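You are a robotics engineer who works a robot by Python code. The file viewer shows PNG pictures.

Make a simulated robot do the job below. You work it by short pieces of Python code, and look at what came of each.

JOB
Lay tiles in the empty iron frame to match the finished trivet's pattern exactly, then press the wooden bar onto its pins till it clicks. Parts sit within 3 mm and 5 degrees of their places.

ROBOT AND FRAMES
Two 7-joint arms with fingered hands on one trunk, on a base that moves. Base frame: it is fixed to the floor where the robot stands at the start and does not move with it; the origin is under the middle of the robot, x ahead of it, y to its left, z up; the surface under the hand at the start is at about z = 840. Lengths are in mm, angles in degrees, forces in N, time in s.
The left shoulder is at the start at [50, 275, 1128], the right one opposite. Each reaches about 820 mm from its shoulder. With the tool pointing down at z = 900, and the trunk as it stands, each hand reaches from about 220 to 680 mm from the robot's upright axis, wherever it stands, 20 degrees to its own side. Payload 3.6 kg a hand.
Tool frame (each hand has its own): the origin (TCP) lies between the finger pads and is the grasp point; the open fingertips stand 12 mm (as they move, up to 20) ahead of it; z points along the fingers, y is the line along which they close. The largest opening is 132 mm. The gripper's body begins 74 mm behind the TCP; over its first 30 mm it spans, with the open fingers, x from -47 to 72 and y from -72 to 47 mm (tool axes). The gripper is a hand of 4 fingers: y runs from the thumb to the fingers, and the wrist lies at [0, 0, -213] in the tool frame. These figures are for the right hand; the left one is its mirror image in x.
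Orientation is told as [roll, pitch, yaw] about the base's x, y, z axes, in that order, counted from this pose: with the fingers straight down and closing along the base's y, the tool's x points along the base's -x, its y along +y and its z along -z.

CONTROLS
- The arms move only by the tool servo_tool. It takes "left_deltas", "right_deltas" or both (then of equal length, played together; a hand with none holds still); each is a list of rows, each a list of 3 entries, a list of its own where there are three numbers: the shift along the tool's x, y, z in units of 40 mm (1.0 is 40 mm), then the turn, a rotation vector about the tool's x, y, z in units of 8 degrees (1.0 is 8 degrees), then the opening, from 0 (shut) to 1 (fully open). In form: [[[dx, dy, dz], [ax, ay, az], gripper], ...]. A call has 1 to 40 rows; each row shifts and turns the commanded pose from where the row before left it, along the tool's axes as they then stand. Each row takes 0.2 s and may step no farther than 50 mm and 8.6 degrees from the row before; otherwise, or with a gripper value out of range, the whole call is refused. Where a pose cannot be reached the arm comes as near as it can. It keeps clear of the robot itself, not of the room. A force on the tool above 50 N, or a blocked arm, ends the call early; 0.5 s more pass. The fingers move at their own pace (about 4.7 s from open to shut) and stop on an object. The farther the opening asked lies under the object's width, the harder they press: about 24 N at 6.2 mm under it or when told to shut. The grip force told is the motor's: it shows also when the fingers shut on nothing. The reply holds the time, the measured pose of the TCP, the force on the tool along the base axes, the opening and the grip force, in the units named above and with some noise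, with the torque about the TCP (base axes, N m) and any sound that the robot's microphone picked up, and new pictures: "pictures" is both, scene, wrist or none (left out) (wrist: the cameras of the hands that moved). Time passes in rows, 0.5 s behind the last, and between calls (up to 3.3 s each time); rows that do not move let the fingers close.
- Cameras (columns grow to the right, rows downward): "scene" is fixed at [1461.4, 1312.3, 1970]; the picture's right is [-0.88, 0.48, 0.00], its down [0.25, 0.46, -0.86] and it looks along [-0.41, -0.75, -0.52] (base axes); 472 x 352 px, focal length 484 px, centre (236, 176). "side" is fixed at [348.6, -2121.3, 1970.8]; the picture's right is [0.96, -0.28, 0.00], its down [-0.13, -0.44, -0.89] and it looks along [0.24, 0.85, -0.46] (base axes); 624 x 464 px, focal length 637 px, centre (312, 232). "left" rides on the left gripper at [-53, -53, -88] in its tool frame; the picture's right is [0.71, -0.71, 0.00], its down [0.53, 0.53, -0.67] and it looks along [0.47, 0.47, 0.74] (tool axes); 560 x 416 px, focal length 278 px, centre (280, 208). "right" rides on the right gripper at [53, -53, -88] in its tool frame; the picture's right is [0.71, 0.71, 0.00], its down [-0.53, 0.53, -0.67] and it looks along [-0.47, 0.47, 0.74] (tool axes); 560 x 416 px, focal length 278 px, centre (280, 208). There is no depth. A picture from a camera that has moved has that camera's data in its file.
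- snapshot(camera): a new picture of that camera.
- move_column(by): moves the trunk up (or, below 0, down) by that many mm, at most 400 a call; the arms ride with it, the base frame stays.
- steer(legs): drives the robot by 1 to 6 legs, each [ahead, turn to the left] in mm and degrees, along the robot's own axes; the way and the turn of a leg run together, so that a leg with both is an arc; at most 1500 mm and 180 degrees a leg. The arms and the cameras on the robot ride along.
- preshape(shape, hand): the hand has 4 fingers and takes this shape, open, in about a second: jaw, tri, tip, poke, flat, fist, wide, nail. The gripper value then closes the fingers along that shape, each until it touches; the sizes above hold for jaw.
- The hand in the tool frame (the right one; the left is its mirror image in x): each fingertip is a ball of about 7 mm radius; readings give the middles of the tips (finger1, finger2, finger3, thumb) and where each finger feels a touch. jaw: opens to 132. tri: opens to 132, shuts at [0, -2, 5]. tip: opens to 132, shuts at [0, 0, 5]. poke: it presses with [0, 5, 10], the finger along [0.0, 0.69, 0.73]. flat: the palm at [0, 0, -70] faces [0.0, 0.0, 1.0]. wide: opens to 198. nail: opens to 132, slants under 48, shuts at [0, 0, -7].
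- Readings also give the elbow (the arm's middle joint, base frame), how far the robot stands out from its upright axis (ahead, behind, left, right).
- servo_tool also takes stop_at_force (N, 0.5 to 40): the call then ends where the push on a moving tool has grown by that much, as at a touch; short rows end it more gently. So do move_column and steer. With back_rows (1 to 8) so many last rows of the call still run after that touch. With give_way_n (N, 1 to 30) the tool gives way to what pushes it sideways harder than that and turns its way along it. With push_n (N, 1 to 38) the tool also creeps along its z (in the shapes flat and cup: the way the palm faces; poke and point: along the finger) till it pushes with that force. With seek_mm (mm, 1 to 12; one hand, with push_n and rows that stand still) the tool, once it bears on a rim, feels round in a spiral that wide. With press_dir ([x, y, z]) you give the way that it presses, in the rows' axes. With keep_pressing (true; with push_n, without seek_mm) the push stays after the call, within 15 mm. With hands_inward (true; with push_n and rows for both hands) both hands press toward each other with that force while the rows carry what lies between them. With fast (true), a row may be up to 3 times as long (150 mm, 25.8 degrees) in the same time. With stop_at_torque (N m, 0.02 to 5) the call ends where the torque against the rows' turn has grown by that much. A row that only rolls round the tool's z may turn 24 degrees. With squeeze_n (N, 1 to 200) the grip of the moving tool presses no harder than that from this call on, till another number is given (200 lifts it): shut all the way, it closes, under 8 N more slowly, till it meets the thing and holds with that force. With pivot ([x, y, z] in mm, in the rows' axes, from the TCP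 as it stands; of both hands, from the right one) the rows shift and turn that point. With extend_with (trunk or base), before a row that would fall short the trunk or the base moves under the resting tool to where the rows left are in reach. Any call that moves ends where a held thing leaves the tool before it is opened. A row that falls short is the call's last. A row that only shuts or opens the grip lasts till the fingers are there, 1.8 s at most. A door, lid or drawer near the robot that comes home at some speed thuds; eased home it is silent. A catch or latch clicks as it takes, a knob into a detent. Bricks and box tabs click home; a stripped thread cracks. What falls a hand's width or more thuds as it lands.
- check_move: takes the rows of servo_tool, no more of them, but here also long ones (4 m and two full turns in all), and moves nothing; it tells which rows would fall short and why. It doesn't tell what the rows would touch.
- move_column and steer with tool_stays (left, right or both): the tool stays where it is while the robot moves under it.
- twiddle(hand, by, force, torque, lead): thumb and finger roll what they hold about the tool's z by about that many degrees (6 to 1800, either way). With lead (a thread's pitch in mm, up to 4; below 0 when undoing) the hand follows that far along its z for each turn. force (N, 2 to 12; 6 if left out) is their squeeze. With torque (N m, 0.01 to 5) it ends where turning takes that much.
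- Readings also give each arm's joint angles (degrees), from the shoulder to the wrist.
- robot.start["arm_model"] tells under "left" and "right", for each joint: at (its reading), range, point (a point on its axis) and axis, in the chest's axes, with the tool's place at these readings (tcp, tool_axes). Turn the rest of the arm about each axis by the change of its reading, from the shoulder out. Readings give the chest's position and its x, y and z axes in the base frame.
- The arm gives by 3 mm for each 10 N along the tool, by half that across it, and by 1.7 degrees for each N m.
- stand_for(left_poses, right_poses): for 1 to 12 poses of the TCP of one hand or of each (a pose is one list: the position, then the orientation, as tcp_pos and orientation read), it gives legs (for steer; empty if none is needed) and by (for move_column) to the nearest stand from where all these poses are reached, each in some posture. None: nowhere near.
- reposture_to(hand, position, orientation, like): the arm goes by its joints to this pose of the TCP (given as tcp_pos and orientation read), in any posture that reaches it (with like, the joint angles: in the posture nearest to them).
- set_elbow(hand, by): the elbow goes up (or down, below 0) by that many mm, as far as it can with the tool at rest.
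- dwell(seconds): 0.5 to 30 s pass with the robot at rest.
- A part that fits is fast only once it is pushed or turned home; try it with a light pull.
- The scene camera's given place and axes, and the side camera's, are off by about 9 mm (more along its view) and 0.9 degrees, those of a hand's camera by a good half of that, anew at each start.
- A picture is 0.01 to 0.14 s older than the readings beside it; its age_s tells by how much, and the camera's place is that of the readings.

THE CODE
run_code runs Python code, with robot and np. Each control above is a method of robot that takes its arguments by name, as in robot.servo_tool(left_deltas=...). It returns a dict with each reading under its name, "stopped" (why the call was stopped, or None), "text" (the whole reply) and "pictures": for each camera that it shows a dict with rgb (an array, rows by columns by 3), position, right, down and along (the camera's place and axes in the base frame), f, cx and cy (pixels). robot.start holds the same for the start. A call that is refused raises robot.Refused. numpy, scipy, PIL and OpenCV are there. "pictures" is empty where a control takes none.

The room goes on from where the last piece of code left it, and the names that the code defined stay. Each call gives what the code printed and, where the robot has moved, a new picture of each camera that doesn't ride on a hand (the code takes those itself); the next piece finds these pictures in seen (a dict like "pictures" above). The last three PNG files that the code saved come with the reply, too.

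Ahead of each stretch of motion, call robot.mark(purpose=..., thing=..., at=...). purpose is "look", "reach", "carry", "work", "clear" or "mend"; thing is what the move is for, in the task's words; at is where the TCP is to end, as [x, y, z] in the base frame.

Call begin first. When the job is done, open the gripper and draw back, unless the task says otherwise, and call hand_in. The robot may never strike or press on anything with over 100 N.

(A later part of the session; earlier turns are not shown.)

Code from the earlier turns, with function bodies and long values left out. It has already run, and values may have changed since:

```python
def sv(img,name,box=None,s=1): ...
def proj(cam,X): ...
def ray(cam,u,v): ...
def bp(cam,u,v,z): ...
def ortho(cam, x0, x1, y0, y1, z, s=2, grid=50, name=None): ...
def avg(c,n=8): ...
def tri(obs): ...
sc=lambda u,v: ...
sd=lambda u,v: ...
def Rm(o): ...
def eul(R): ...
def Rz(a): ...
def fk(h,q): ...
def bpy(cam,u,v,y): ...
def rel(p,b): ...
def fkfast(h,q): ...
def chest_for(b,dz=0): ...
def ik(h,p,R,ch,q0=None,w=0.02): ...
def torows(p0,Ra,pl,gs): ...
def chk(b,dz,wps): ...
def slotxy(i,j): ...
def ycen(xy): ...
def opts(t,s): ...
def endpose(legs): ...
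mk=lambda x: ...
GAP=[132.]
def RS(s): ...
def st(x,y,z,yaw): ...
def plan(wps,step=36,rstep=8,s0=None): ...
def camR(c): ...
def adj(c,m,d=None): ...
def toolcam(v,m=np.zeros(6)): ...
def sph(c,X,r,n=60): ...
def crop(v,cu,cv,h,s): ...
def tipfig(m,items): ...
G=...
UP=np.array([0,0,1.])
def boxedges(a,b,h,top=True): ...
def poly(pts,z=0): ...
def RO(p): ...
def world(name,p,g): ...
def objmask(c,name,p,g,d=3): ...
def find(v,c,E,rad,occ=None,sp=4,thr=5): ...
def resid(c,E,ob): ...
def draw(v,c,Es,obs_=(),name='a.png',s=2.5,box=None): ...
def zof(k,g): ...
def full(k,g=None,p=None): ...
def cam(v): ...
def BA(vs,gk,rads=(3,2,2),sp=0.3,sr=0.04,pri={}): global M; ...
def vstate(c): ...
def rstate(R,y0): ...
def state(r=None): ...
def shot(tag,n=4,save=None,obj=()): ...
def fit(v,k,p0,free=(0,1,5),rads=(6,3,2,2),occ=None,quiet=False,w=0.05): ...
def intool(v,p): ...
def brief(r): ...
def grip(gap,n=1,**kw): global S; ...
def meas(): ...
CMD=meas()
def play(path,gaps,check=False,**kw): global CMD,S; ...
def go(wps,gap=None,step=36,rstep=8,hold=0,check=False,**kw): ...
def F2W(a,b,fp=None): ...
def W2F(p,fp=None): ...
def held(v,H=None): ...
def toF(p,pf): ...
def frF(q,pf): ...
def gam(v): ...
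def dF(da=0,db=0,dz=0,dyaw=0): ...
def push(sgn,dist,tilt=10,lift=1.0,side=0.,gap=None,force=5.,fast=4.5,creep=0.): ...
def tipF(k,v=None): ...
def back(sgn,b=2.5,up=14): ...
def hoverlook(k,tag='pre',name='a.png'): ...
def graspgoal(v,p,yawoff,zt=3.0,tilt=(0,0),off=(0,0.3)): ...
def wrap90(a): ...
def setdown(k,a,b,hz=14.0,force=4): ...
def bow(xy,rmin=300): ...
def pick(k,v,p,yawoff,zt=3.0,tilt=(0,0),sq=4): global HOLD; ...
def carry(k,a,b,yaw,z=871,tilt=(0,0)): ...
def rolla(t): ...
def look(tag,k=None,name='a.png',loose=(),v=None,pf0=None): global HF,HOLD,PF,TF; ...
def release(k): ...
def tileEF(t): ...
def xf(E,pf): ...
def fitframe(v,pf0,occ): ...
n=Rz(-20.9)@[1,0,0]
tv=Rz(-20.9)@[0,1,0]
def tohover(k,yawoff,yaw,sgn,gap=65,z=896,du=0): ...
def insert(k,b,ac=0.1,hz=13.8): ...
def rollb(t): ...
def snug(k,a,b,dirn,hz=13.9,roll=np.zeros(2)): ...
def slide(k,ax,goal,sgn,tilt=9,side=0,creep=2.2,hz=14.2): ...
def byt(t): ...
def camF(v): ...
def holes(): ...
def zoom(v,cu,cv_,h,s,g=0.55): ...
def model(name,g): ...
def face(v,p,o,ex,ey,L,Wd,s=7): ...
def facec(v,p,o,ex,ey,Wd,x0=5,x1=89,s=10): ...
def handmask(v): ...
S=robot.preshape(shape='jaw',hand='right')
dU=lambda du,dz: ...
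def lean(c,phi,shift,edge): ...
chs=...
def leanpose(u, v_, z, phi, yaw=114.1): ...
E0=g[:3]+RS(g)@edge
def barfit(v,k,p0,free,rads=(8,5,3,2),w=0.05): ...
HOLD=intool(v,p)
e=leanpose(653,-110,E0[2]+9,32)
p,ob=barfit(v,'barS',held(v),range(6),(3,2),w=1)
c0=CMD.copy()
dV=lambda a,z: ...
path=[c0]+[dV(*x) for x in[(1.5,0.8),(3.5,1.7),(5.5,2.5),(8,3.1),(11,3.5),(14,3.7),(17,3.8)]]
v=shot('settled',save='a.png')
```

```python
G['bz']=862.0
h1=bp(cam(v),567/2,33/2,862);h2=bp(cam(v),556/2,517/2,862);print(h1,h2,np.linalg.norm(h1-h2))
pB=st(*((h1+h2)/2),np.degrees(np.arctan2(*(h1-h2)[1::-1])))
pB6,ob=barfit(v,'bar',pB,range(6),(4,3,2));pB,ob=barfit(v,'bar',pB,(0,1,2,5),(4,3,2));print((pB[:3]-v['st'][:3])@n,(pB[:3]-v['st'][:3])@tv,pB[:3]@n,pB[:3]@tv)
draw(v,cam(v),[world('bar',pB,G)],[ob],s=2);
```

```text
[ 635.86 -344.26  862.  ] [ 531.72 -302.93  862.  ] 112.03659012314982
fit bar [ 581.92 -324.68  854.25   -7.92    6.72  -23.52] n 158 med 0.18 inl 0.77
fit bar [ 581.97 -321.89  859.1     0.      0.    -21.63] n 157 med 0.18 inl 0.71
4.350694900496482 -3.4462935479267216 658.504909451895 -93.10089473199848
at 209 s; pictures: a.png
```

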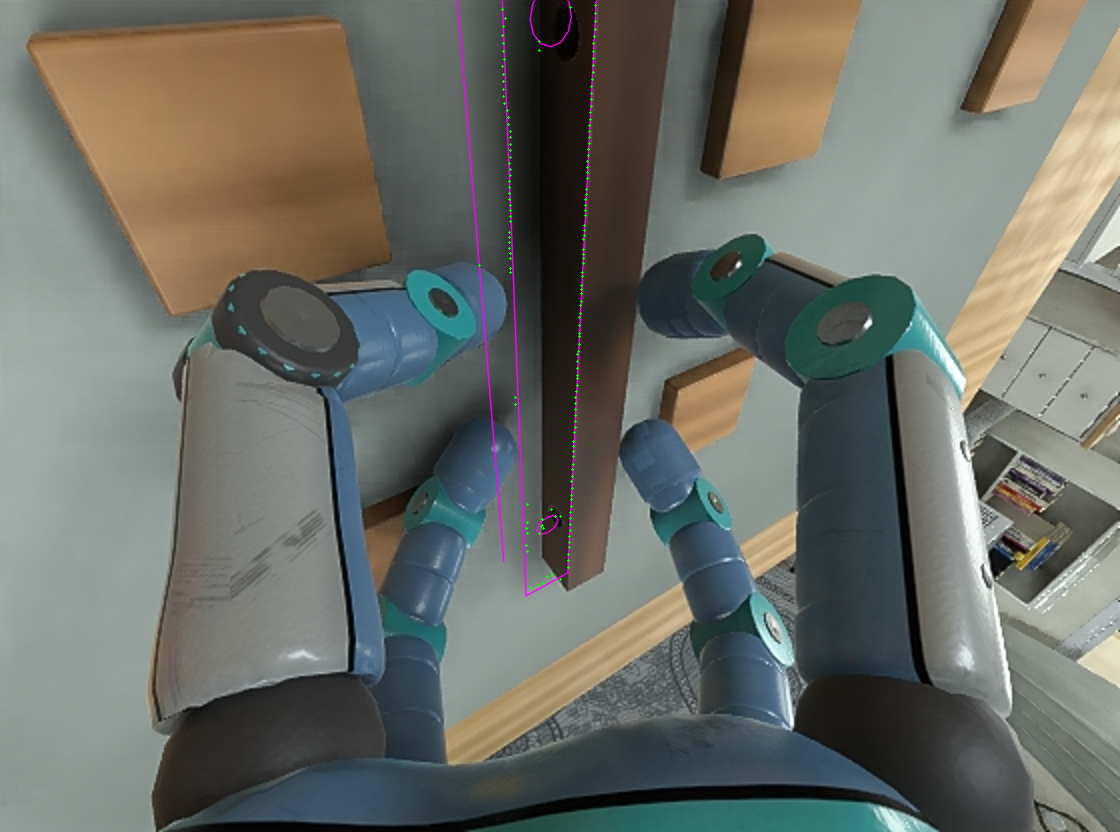

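```python
c1=bp(cam(v),570/2,589/2,862.7);c2=bp(cam(v),604/2,570/2,862.7);c3=bp(cam(v),597/2,0,862.7);d=(c3-c1)/np.linalg.norm(c3-c1)
pS3=st(*((c1+c2)/2+91*d),np.degrees(np.arctan2(d[1],d[0])));pS3,ob=barfit(v,'barS',pS3,(0,1,2,5),(4,3,2));print(pS3[:3]@n,pS3[:3]@tv,v['st'][:3]@n,v['st'][:3]@tv)
draw(v,cam(v),[world('barS',pS3,G)],[ob],s=2)
g=graspgoal(v,pS3,135,2.0,(0,0),off=(0,0));print(g)
edge=np.array([-7.5*.707,-7.5*.707,18.0]);E0=g[:3]+RS(g)@edge
def leanpose(xy,z,phi,yaw):
    d=Rz(yaw-45)@[1,0,0];q=np.r_[0,0,0,g[3:5]+np.cross(UP,d)[:2]*phi,yaw];q[:3]=np.r_[xy[:2],z]-RS(q)@edge;return q
UV=lambda u,w:n*u+tv*w
for nm,xy,yaw in[('diagA',UV(653,-98),163),('diagB',UV(653,-98),65),('row2',UV(653,-154),114),('row1',UV(653,-44),114),('diagC',UV(748,-210),163),('diagD',UV(653,-208),64),('diagE',UV(748,-210),65)]:
    test=[CMD+[0,0,10,0,0,0],g]+[leanpose(E0+(xy-E0)*min(1,1.5*f),E0[2]+25,58*f,g[5]+(yaw-g[5])*min(1,1.5*f)) for f in np.linspace(.1,1,10)]+[leanpose(xy,E0[2]+6,60,yaw),leanpose(xy+Rz(yaw-45)@[20,0,0],E0[2]+12,60,yaw)]
    print(nm,robot.check_move(right_deltas=torows(CMD[:3],RS(CMD),[(s[:3],RS(s)) for s in test],[.3]*len(test)))['text'].split('\n')[0])
    q=np.array(S['right_joint angles'])
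    for s in test: q,er,el=ik('right',s[:3],RS(s),chs,q)
    print('  ',q,round(er,1),el)
for u,w in[(30,37),(340,20),(390,262),(170,313),(722,177),(817,155),(678,393)]:X=bp(cam(v),u/2,w/2,854);print(round(X@n),round(X@tv),end=' | ')
```

```text
fit barS [ 573.51 -332.3   862.9     0.      0.    -21.6 ] n 256 med 0.11 inl 1.00
654.3137234384701 -105.84135987740518 654.1542145513985 -89.65460118407175
[ 572.46 -332.15  864.09    0.01    0.09  113.39]
diagA every row is in reach
   [  66.88   70.91 -138.26  136.17 -159.91  106.86   47.18] 0.0 [ 564.68 -302.32 1197.05]
diagB every row is in reach
   [  63.72   68.01 -108.28   70.56  -73.47  102.76   43.67] 0.0 [ 577.92 -287.04 1185.26]
row2 every row is in reach
   [  61.57   78.62 -110.85  111.52 -116.21   99.82   43.48] 0.0 [ 539.26 -325.45 1208.79]
row1 every row is in reach
   [  68.29   62.78 -109.85  106.72 -103.74  105.62   50.75] 0.0 [ 599.84 -260.4  1187.65]
diagC right hand would fall short: row 12, 13, 14 (row 12: joint 5 at its end (1 is at the shoulder); short by 2.0 mm and 7.0 degrees; another posture of the arm reaches the last pose; with extend_with the robot looks for a place from which the rows are in reach)
   [  76.5    85.31 -147.    116.8  -164.     78.18   32.94] 22.2 [ 518.   -338.47 1255.95]
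diagD every row is in reach
   [  58.46   75.3  -110.9    64.4   -77.37   97.71   30.38] 0.0 [ 544.92 -319.3  1189.79]
diagE right hand would fall short: row 13, 14 (row 13: the arm is stretched; short by 15.0 mm and 2.0 degrees; the last pose is in reach with the trunk moved by -50.0 mm; with extend_with the robot looks for a place from which the rows are in reach)
   [  53.07   51.41 -103.36   11.1   -85.31  105.2     0.76] 14.7 [ 589.24 -235.34 1098.5 ]
719 -32 | 719 -65 | 685 -65 | 686 -31 | 686 -143 | 686 -176 | 623 -142 |
at 209 s; pictures: scene, side, a.png
```

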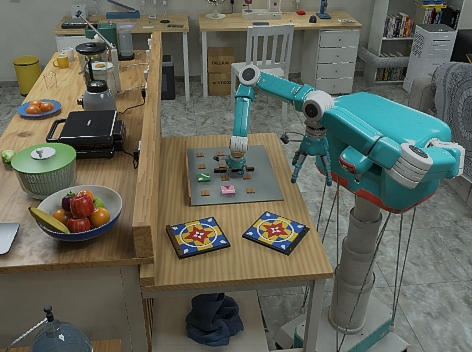

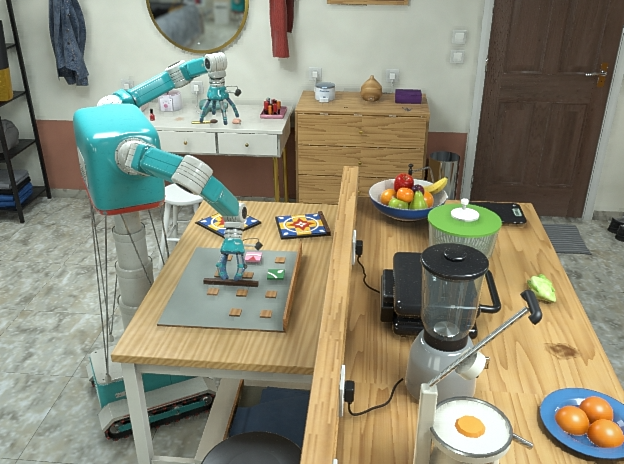

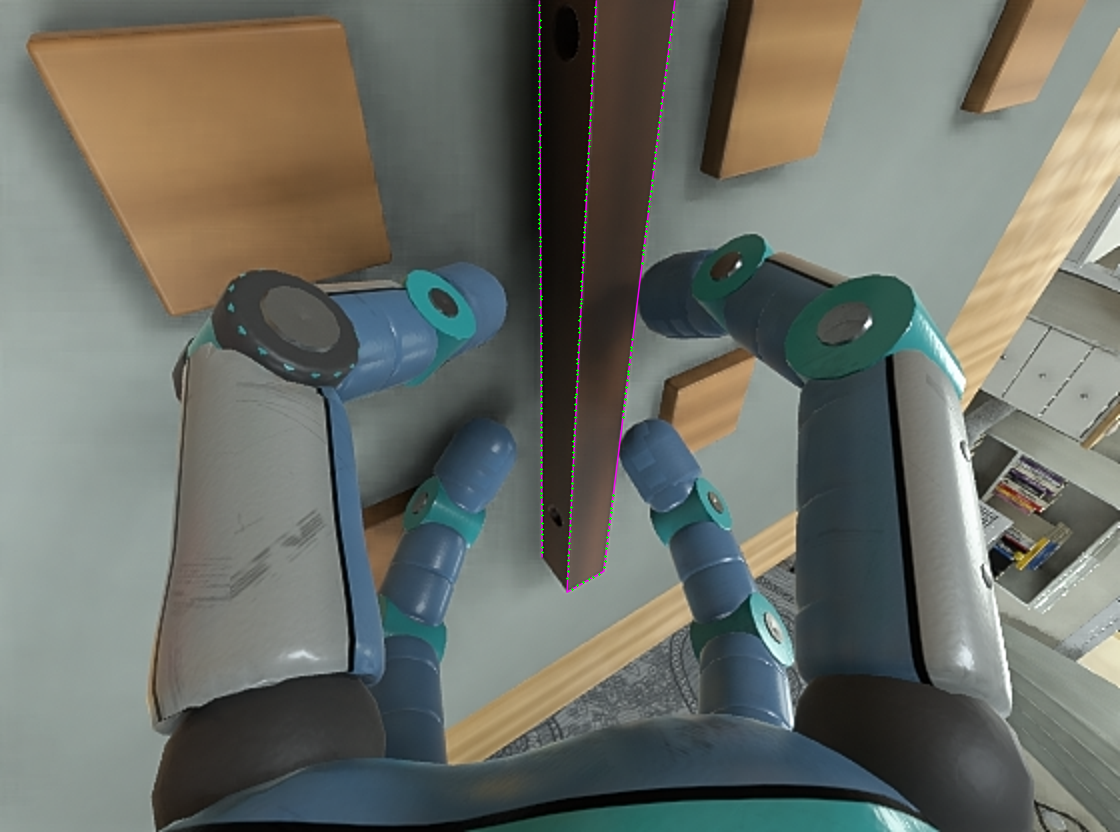

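```python
robot.mark(purpose='mend',thing='wooden bar',at=list(g[:3]))
m=(CMD+g)/2;m[2]=878
go([CMD+np.r_[-tv*3+UP*4,2,-0.7,0],m,g+[0,0,6,0,0,0],g],step=6,rstep=6,stop_at_force=7)
v=shot('atbarS2');p,ob=barfit(v,'barS',pS3,(0,1,5));print(intool(v,p)[0]);p2,ob=barfit(v,'barS',p,(0,1,2,5),(2,2));print(intool(v,p2)[0])
draw(v,cam(v),[world('barS',p,G)],[ob],s=2);
```

```text
CMD [ 572.46 -332.15  864.09    0.01    0.09  113.39] rows 9
t 211.0 stop: None | cam [ 573.88 -332.8   862.9    -0.18    0.32  113.08] read [574.8, -333.7, 864.7] F [-0.4, -0.2, -0.5] T [-0.01, -0.01, 0.03] gap 42.6 grip 0.0 tips [[28.9, 0.1, 5.0], [0.0, 28.7, 4.8], [-27.9, -0.5, 6.1], [0.2, -27.7, 5.7]] q [  57  112 -106  116  -90   39    0] {}
fit barS [ 576.68 -332.23  862.9     0.      0.    -21.69] n 195 med 0.25 inl 0.81
[ 0.58 -2.8  -0.02]
fit barS [ 574.6  -331.42  861.71    0.      0.    -21.72] n 194 med 0.16 inl 0.94
[-0.99 -1.21  1.18]
at 211 s; pictures: scene, side, a.png
```

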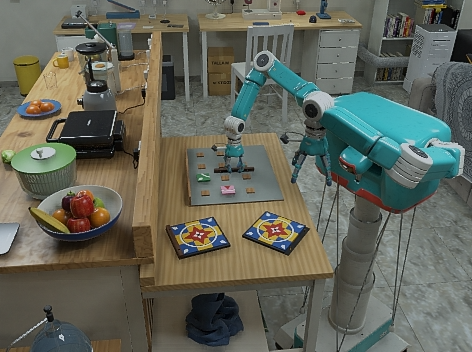

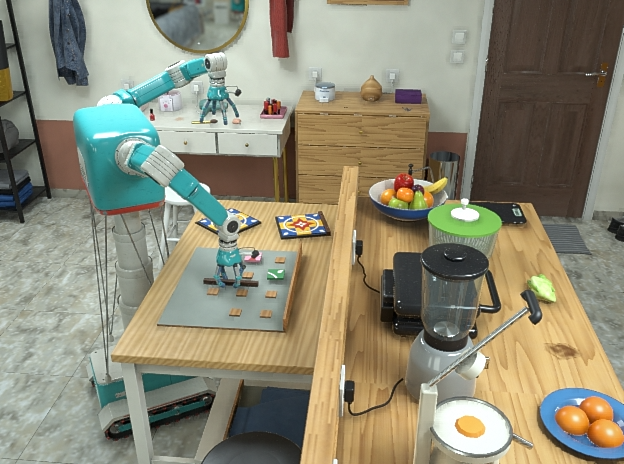

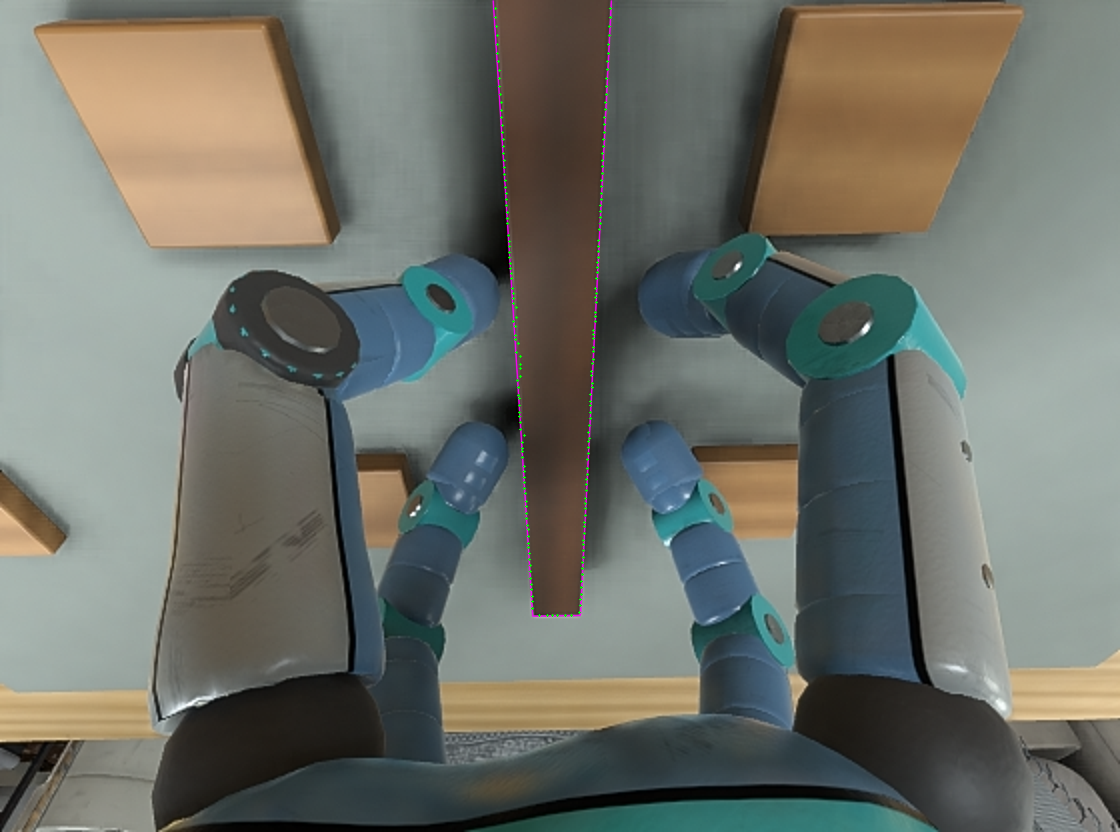

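```python
c=CMD+np.r_[tv*1.5+UP*0.5,0,0,0];play([c,c,c],[42,14,14],squeeze_n=9)
v=shot('gripbarS2');p,ob=barfit(v,'barS',p2,(0,1,2,5));HOLD=intool(v,p);print(HOLD[0])
assert all(t is not None for t in S['right_touch']) and HOLD[0][2]<3
dl=Rz(163.8-45)@[1,0,0];xy=UV(654,-103.5)-dl*3;zE=E0[2]+7.3
e=leanpose(xy,zE+9,57,163.8)
robot.mark(purpose='mend',thing='wooden bar',at=list(e[:3]))
go([CMD+[0,0,15,0,0,0],leanpose(xy,zE+16,28,142),leanpose(xy,zE+14,52,162),e],step=20,rstep=7,check=True)
v=shot('lean57',save='a.png');p,ob=barfit(v,'barS',held(v),range(6),(3,2),w=1);print(intool(v,p)[0],'edge',[p[:3]+RO(p)@[s,7.5,-16] for s in(-72,72)])
sv(avg('side')['rgb'],'b.png',(180,225,290,320),9)
```

```text
CMD [ 573.   -330.75  864.59    0.01    0.09  113.39] rows 3
t 212.3 stop: None | cam [ 572.5  -331.11  863.09   -0.36    0.29  113.12] read [574.4, -331.1, 864.4] F [-0.5, -0.7, 0.2] T [-0.01, 0.03, 0.02] gap 22.0 grip 8.7 tips [[16.6, -0.6, 4.8], [0.0, 16.8, 3.4], [-16.9, 0.0, 5.0], [-0.5, -15.6, 5.9]] q [  58  112 -106  116  -91   39    1] {'left_mean force': [0.03, 0.04, -0.31], 'right_mean force': [-0.22, -0.03, -0.01], 'right_touch': [[14.1, -1.8, 5.7], [-3.0, 14.0, 4.0], [-12.9, 3.1, 5.5], [3.2, -12.8, 6.1]]}
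fit barS [ 570.83 -331.93  862.38    0.      0.    -22.55] n 133 med 0.15 inl 0.96
[0.1  1.85 0.72]
CMD [ 570.22 -322.98  878.49  -49.94  -27.37  163.8 ] rows 14
t 215.9 stop: None | cam [ 571.05 -323.9   878.66  -50.06  -27.23  163.64] read [571.0, -324.8, 878.7] F [0.8, -0.5, -0.4] T [0.03, 0.05, 0.04] gap 21.7 grip 8.7 tips [[16.6, -0.6, 4.8], [0.0, 16.8, 3.4], [-16.9, 0.0, 5.0], [-0.5, -15.6, 5.9]] q [  75   78 -146  136 -164   97   43] {'right_touch': [[14.3, -2.8, 3.6], [-3.8, 13.1, 3.6], [-13.4, 2.8, 4.5], [3.0, -12.7, 5.1]]}
fit barS [ 570.76 -325.34  879.61  -49.49  -27.56   28.26] n 129 med 0.14 inl 0.97
[0.33 1.66 0.44] edge [array([ 512.17, -367.87,  863.65]), array([ 638.54, -298.85,  865.44])]
at 216 s; pictures: scene, side, a.png, b.png
```

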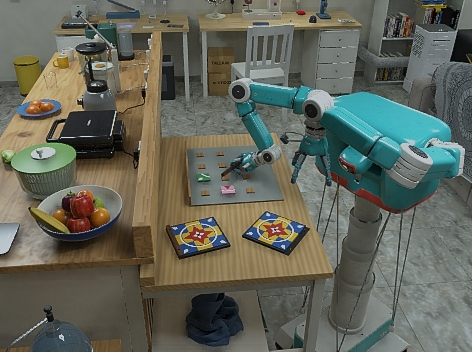

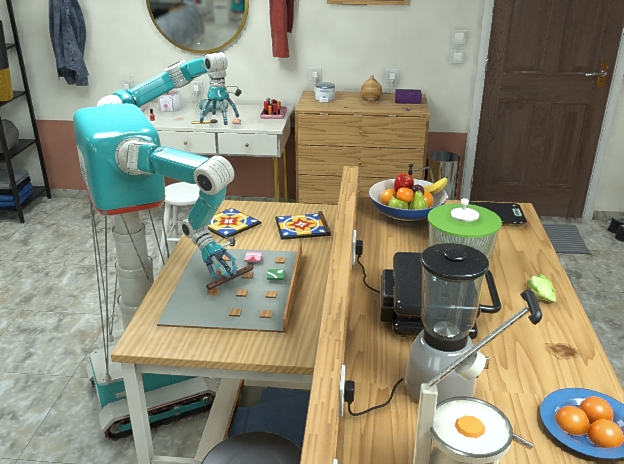

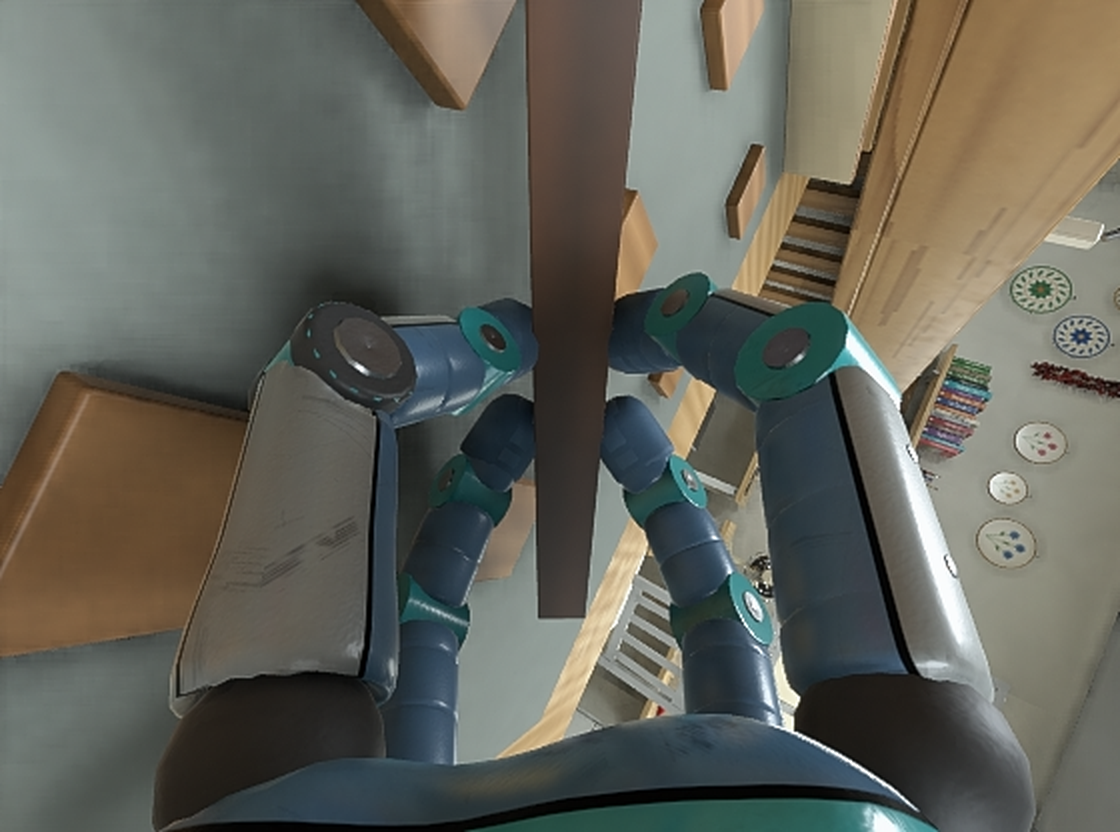

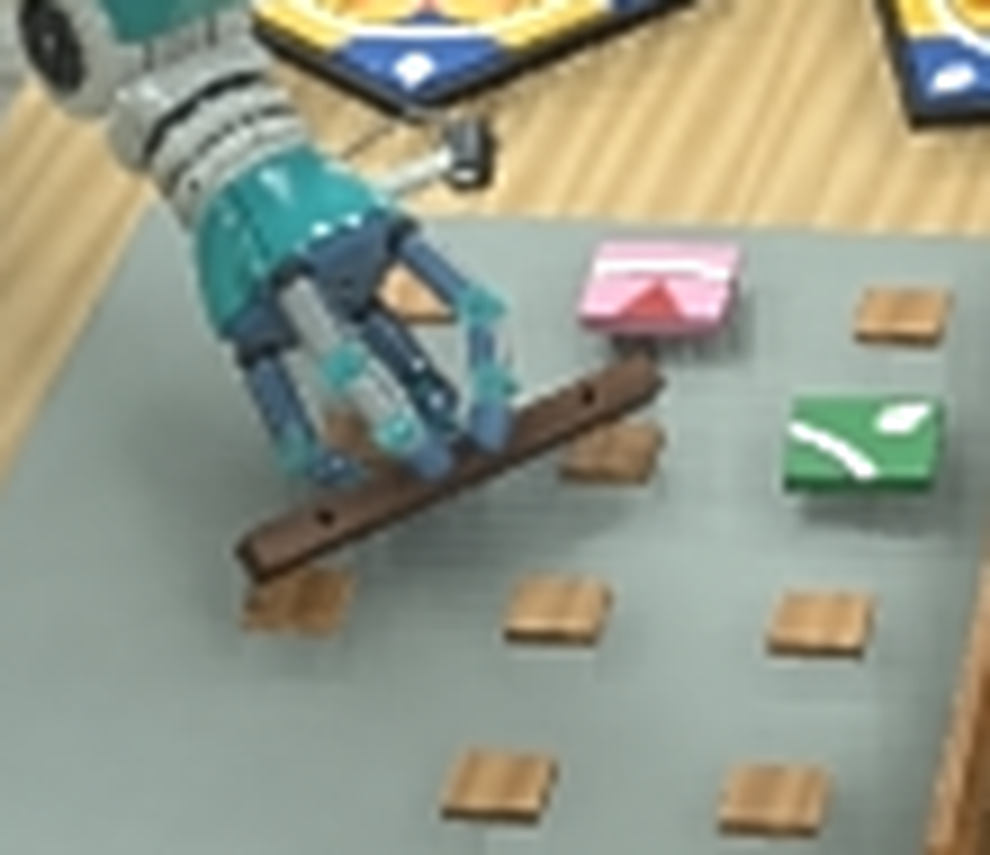

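```python
test=[CMD-[0,0,6,0,0,0],CMD-[0,0,12,0,0,0],CMD+np.r_[dl*16-UP*9,0,0,0]]
print(robot.check_move(right_deltas=torows(CMD[:3],RS(CMD),[(s[:3],RS(s)) for s in test],[.3]*len(test)))['text'].split('\n')[0])
path=[CMD-[0,0,z,0,0,0] for z in[2,4.5,6.5,7.7,8.7,9.6,10.5,11.4,12.3]];play(path,[14]*len(path),check=True,stop_at_force=2.2)
v=shot('lean57b',save='a.png');p,ob=barfit(v,'barS',held(v),range(6),(3,2),w=1);print(intool(v,p)[0],'edge',[p[:3]+RO(p)@[s,7.5,-16] for s in(-72,72)])
sv(avg('side')['rgb'],'b.png',(180,225,290,320),9)
```

```text
every row is in reach
CMD [ 571.23 -323.    869.93  -50.04  -27.05  163.71] rows 9
t 218.3 stop: stopped in row 9 (right hand): the force on the tool changed by as much as was asked; the commanded pose now lies on the row's line, as far along as the tool got | cam [ 570.95 -322.7   870.46  -50.09  -27.01  163.71] read [571.5, -323.3, 869.4] F [-1.2, 0.5, 1.5] T [0.03, 0.09, -0.02] gap 21.7 grip 9.3 tips [[16.6, -0.6, 4.8], [1.1, 16.7, 6.0], [-16.9, 0.0, 5.0], [-0.5, -15.6, 5.9]] q [  73   76 -145  134 -164   96   44] {'right_touch': [[14.2, -2.6, 4.2], [-2.5, 14.2, 5.0], [-12.4, 2.8, 5.4], [3.9, -12.8, 4.3]], 'stopped in row 9 (right hand)': "the force on the tool changed by as much as was asked; the commanded pose now lies on the row's line, as far along as the tool got"}
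fit barS [ 570.7  -324.18  871.41  -49.62  -27.46   28.56] n 133 med 0.15 inl 0.96
[0.36 1.67 0.47] edge [array([ 512.1 , -366.88,  855.93]), array([ 638.36, -297.64,  856.79])]
at 218 s; pictures: scene, side, a.png, b.png
```

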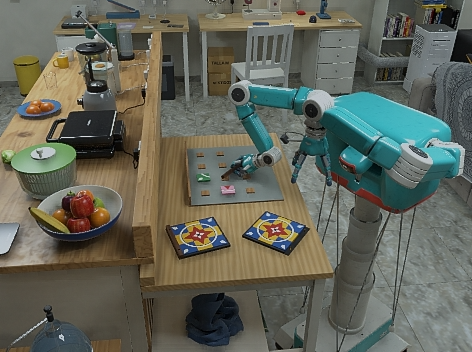

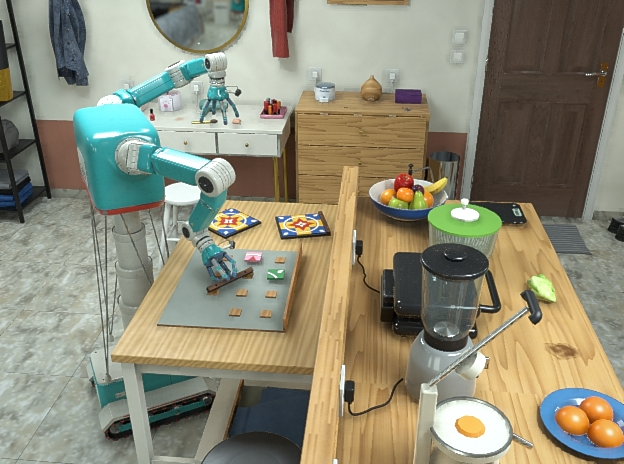

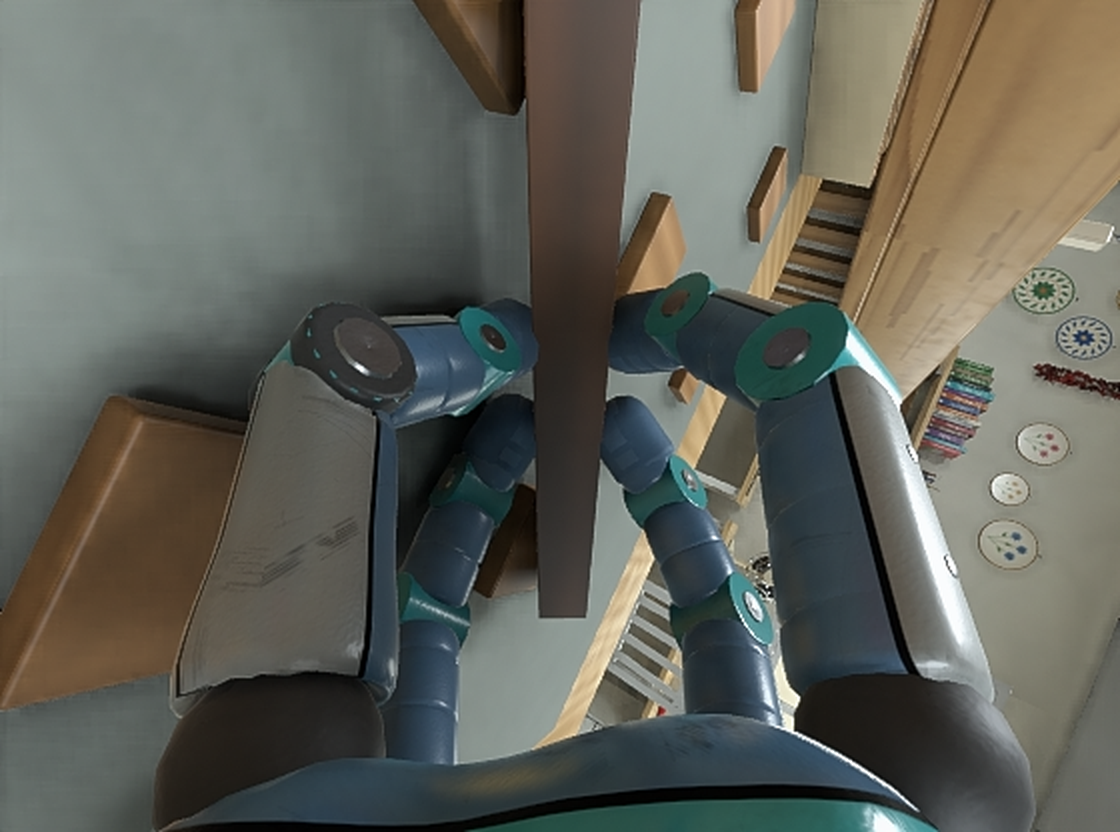

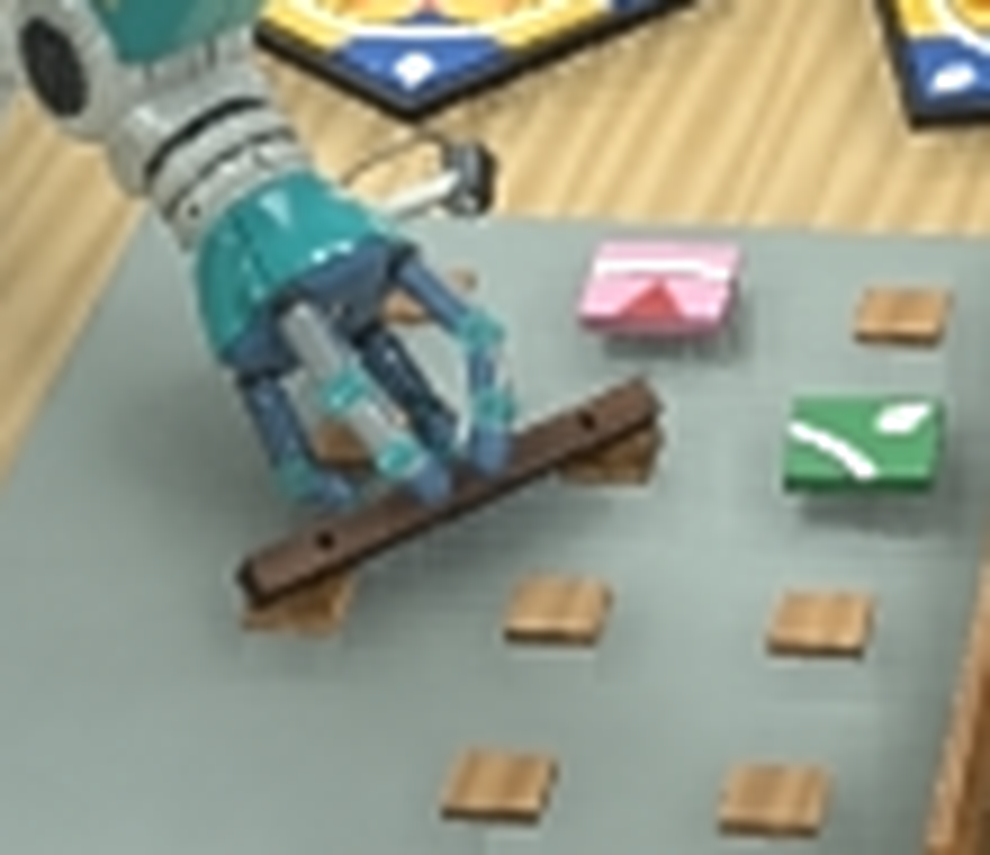

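```python
c0=CMD.copy();dL=lambda a,z:c0+np.r_[dl*a+UP*z,0,0,0]
path=[dL(*x) for x in[(0,0.4),(0.2,0.9),(0.6,1.3),(2,1.6),(4,1.8),(6.5,2),(9,2.3),(11.5,2.7),(14,3.2)]]
play(path,[27]*len(path),check=True,stop_at_force=10);v=shot('settled2',save='a.png')
sv(avg('side')['rgb'],'b.png',(180,225,290,320),9)
```

```text
CMD [ 564.48 -310.73  873.13  -50.04  -27.05  163.71] rows 9
t 221.0 stop: None | cam [ 564.37 -311.42  871.64  -49.98  -26.96  163.57] read [564.6, -312.5, 872.0] F [0.9, -0.2, 0.7] T [0.02, 0.01, -0.01] gap 27.1 grip 2.3 tips [[19.3, 0.2, 4.2], [-0.2, 17.5, 3.6], [-17.3, -0.5, 4.5], [0.4, -17.9, 3.7]] q [  70   76 -142  136 -163  100   44] {'right_touch': [[15.2, -4.1, 2.5], [-3.3, 14.4, 4.6], [-14.1, 3.4, 5.3], [4.4, -13.6, 5.2]]}
at 221 s; pictures: scene, side, a.png, b.png
```

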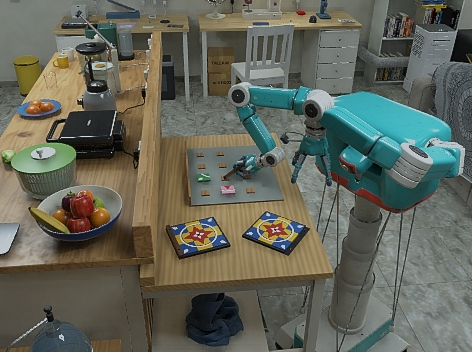

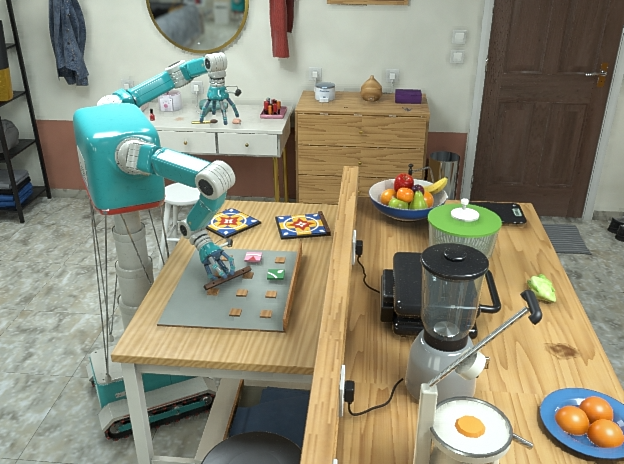

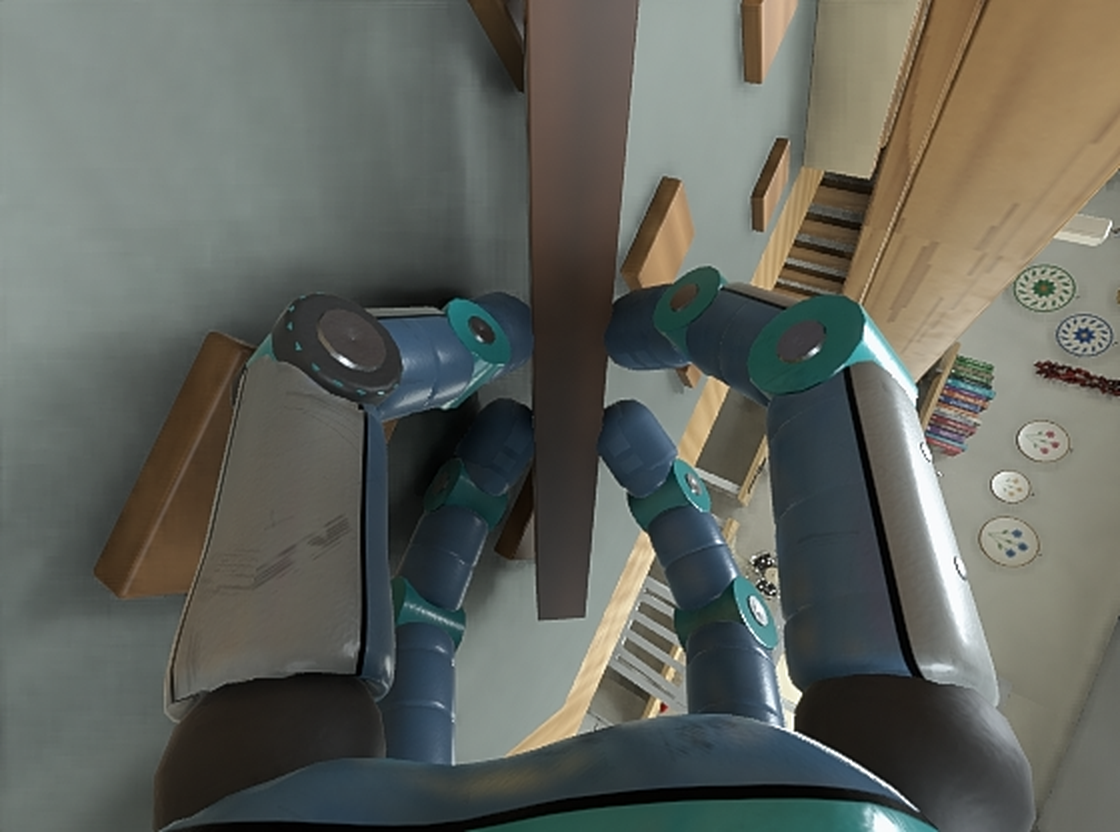

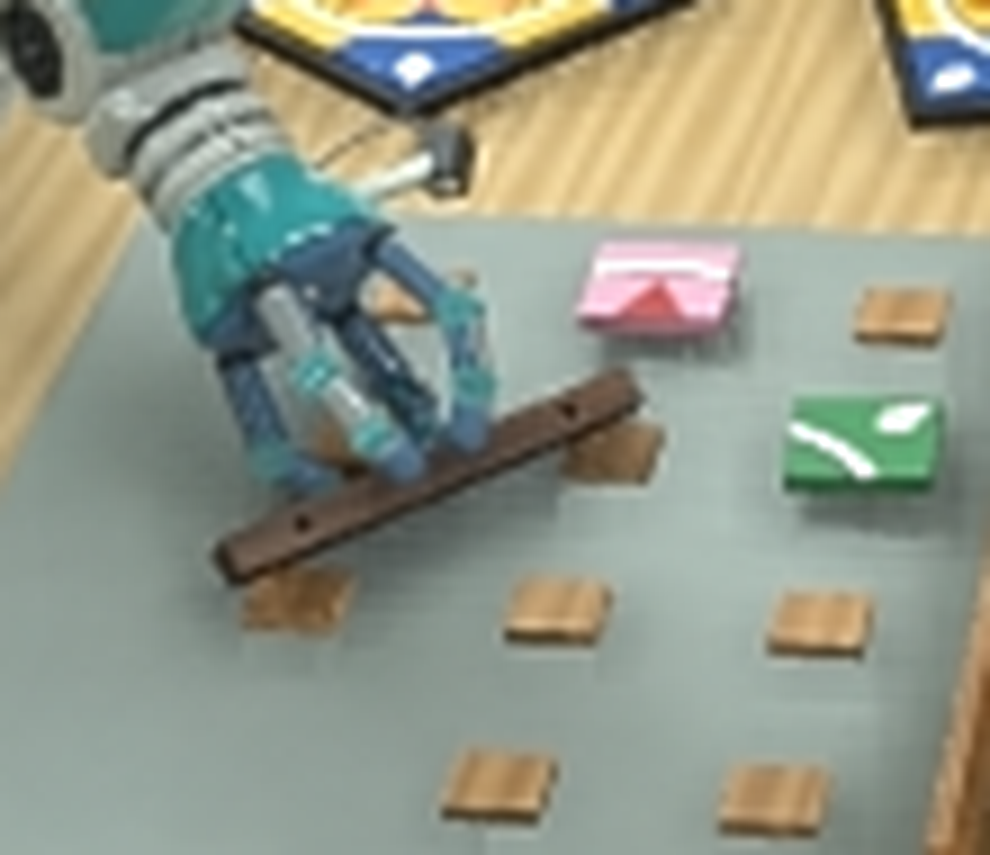

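```python
import inspect
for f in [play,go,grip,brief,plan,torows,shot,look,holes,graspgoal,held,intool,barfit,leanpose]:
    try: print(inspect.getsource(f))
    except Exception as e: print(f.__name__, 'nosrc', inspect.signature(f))
print(CMD,GAP,dl,c0)
print(S['text'])
v=shot('m0',save=True)
```

```text
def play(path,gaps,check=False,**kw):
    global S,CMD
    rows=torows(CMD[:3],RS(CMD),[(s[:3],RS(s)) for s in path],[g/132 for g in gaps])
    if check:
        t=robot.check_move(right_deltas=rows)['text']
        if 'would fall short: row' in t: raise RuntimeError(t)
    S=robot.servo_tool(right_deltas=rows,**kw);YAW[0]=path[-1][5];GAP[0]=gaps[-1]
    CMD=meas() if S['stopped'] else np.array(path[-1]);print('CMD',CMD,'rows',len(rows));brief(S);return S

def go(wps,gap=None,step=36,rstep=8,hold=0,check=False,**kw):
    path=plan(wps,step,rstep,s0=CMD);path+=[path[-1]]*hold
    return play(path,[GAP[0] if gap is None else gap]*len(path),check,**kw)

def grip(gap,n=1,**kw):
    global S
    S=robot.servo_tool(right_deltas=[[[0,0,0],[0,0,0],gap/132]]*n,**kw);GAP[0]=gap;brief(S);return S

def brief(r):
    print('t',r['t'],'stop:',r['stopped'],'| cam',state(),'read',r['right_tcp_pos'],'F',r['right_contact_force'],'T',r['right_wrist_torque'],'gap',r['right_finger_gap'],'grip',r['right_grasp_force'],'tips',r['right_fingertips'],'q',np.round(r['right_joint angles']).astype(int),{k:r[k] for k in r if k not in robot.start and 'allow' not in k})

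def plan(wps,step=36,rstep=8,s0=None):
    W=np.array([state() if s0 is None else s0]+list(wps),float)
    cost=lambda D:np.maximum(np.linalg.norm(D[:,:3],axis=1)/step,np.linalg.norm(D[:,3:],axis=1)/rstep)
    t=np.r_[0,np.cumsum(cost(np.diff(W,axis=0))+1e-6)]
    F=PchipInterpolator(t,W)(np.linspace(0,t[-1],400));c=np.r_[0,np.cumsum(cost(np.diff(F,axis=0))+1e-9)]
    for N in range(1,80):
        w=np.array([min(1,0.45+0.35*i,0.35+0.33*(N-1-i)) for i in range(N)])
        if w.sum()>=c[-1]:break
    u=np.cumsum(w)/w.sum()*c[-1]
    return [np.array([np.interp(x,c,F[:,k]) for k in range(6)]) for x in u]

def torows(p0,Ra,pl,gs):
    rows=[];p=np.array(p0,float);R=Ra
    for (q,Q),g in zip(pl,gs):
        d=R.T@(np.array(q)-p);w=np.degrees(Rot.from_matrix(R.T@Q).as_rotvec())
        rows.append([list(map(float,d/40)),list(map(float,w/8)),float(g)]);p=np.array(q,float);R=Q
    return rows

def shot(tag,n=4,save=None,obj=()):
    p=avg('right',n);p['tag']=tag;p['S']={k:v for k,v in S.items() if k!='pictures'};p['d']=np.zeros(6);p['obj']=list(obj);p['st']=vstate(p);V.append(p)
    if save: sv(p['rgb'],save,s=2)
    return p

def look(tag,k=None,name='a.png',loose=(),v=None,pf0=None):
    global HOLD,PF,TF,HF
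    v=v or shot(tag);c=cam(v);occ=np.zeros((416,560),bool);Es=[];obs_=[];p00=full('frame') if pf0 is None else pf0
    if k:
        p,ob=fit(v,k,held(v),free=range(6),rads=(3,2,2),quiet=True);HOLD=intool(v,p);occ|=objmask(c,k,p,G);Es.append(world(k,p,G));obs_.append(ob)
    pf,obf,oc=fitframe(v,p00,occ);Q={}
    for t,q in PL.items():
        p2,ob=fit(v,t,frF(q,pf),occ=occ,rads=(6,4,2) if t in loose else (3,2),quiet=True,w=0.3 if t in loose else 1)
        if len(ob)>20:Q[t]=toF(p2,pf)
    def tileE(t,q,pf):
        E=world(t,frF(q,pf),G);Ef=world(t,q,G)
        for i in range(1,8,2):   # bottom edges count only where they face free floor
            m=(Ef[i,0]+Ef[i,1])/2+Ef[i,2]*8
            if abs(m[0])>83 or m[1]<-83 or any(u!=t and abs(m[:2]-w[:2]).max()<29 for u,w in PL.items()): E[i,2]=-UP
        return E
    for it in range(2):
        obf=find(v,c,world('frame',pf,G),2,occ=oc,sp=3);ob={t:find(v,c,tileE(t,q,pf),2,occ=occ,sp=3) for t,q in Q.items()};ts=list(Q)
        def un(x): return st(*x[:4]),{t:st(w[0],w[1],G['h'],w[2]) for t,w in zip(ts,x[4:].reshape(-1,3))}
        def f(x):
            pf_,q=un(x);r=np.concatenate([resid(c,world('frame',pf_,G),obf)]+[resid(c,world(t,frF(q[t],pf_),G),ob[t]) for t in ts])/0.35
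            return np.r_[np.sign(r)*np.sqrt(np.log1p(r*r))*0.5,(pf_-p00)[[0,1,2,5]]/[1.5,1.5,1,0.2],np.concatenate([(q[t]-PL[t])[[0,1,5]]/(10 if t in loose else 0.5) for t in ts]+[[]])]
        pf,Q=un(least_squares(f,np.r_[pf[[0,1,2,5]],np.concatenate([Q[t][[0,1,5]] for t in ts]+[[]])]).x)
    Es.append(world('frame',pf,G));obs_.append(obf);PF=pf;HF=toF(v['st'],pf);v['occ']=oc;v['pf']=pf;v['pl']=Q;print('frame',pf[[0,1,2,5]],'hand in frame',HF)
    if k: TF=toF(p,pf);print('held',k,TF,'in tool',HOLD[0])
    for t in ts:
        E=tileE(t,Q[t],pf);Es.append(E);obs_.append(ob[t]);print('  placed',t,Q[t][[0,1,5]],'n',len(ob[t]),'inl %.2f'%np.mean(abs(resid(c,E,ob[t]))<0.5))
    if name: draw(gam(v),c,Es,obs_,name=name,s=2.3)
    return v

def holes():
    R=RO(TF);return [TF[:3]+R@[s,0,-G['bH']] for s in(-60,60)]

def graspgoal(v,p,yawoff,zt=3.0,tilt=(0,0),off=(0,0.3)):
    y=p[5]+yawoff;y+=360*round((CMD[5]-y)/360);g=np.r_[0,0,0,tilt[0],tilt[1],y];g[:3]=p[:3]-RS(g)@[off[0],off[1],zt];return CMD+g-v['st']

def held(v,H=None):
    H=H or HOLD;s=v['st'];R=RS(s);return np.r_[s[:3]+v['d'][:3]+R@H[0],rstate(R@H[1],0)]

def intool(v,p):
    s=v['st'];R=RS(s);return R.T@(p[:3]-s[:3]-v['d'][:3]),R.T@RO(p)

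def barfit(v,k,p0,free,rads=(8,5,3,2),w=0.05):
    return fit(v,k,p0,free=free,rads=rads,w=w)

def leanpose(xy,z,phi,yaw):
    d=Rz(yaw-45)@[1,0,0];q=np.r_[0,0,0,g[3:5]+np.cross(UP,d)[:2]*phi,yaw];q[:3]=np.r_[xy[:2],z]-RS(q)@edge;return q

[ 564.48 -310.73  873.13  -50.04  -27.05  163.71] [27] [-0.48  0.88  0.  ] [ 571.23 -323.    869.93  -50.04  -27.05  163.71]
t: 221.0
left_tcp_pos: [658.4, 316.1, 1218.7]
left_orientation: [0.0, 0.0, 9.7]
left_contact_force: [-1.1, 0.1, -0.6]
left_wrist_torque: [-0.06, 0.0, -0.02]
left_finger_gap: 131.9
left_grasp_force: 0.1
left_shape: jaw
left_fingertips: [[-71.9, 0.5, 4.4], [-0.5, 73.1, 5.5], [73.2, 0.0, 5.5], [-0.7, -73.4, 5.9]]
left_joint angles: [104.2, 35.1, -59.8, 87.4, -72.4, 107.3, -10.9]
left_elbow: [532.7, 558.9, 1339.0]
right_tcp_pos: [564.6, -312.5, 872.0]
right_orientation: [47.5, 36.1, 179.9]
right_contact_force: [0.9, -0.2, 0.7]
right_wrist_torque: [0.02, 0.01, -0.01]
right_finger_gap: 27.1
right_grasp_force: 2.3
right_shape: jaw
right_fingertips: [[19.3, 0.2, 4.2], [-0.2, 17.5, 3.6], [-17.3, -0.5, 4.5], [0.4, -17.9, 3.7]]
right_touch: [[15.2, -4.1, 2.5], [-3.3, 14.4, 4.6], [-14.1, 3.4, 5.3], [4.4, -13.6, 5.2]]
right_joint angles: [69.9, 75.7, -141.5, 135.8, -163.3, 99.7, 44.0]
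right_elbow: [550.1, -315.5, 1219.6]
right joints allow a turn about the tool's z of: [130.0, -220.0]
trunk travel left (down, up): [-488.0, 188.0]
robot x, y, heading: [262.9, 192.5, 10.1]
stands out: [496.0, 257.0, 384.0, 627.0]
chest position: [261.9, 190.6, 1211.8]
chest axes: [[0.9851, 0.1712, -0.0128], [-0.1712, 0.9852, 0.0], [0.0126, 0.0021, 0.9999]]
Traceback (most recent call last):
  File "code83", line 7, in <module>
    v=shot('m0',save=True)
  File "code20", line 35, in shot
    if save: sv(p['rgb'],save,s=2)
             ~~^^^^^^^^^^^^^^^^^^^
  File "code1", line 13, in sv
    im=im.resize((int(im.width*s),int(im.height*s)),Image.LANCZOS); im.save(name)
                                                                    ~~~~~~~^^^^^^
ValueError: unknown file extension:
at 221 s; pictures: none, as the robot has not moved
```

```python
v=shot('m0',save='a.png')
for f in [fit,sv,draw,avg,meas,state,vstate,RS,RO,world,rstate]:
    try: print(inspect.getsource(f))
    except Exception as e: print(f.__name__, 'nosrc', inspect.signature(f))
print(v['st'],HOLD,held(v), edge)
s=avg('side');print(s['rgb'].shape)
c=camF(s) if 'camF' in globals() else None
sv(s['rgb'],'b.png',s=2)
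```

```text
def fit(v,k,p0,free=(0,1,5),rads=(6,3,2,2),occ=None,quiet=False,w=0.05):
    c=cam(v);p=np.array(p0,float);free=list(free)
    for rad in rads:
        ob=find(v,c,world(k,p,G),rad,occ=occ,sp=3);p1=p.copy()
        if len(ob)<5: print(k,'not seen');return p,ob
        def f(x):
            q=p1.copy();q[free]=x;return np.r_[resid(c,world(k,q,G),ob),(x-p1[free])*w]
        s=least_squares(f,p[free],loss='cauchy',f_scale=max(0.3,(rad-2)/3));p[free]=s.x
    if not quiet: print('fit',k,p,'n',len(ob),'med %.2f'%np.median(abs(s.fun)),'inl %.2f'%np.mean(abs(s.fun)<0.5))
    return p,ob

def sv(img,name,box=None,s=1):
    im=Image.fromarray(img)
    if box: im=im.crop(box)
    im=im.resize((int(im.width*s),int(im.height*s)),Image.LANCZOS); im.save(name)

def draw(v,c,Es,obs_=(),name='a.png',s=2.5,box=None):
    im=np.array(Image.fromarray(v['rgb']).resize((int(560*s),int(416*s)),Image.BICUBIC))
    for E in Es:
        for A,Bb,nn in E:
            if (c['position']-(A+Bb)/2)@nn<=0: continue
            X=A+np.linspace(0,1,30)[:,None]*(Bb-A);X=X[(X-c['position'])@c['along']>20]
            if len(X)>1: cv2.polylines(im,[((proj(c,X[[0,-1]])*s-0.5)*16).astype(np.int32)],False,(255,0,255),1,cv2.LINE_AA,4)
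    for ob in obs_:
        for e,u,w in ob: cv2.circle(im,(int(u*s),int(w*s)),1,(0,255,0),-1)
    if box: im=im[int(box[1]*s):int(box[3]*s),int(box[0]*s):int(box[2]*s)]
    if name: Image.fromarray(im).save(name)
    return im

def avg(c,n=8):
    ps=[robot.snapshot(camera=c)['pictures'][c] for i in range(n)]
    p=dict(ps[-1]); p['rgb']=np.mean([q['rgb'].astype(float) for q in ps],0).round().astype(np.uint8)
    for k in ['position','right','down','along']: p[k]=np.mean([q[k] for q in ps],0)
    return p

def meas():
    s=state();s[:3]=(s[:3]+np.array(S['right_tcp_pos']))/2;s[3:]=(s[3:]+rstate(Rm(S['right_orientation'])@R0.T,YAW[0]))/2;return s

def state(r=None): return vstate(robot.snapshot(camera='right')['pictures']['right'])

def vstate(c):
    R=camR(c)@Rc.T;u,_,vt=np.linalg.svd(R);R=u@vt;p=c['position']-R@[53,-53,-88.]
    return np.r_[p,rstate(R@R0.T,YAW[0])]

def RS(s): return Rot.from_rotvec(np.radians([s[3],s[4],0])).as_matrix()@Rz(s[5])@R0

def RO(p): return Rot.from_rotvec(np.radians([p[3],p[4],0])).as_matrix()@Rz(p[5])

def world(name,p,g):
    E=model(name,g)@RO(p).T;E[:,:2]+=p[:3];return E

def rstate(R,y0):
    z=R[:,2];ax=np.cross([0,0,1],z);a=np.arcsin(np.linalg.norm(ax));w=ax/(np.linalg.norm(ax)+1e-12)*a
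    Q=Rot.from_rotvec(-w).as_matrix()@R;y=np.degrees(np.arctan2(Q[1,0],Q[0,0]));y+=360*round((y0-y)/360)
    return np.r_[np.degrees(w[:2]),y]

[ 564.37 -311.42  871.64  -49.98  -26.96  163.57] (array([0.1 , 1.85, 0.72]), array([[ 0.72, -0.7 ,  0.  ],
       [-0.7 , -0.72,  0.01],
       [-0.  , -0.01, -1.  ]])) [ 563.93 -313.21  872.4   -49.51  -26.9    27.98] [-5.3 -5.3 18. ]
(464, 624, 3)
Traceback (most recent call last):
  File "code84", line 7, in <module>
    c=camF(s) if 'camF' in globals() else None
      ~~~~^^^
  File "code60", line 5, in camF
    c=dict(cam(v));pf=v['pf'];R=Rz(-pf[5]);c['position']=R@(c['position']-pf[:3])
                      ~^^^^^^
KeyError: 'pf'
at 221 s; pictures: a.png
```

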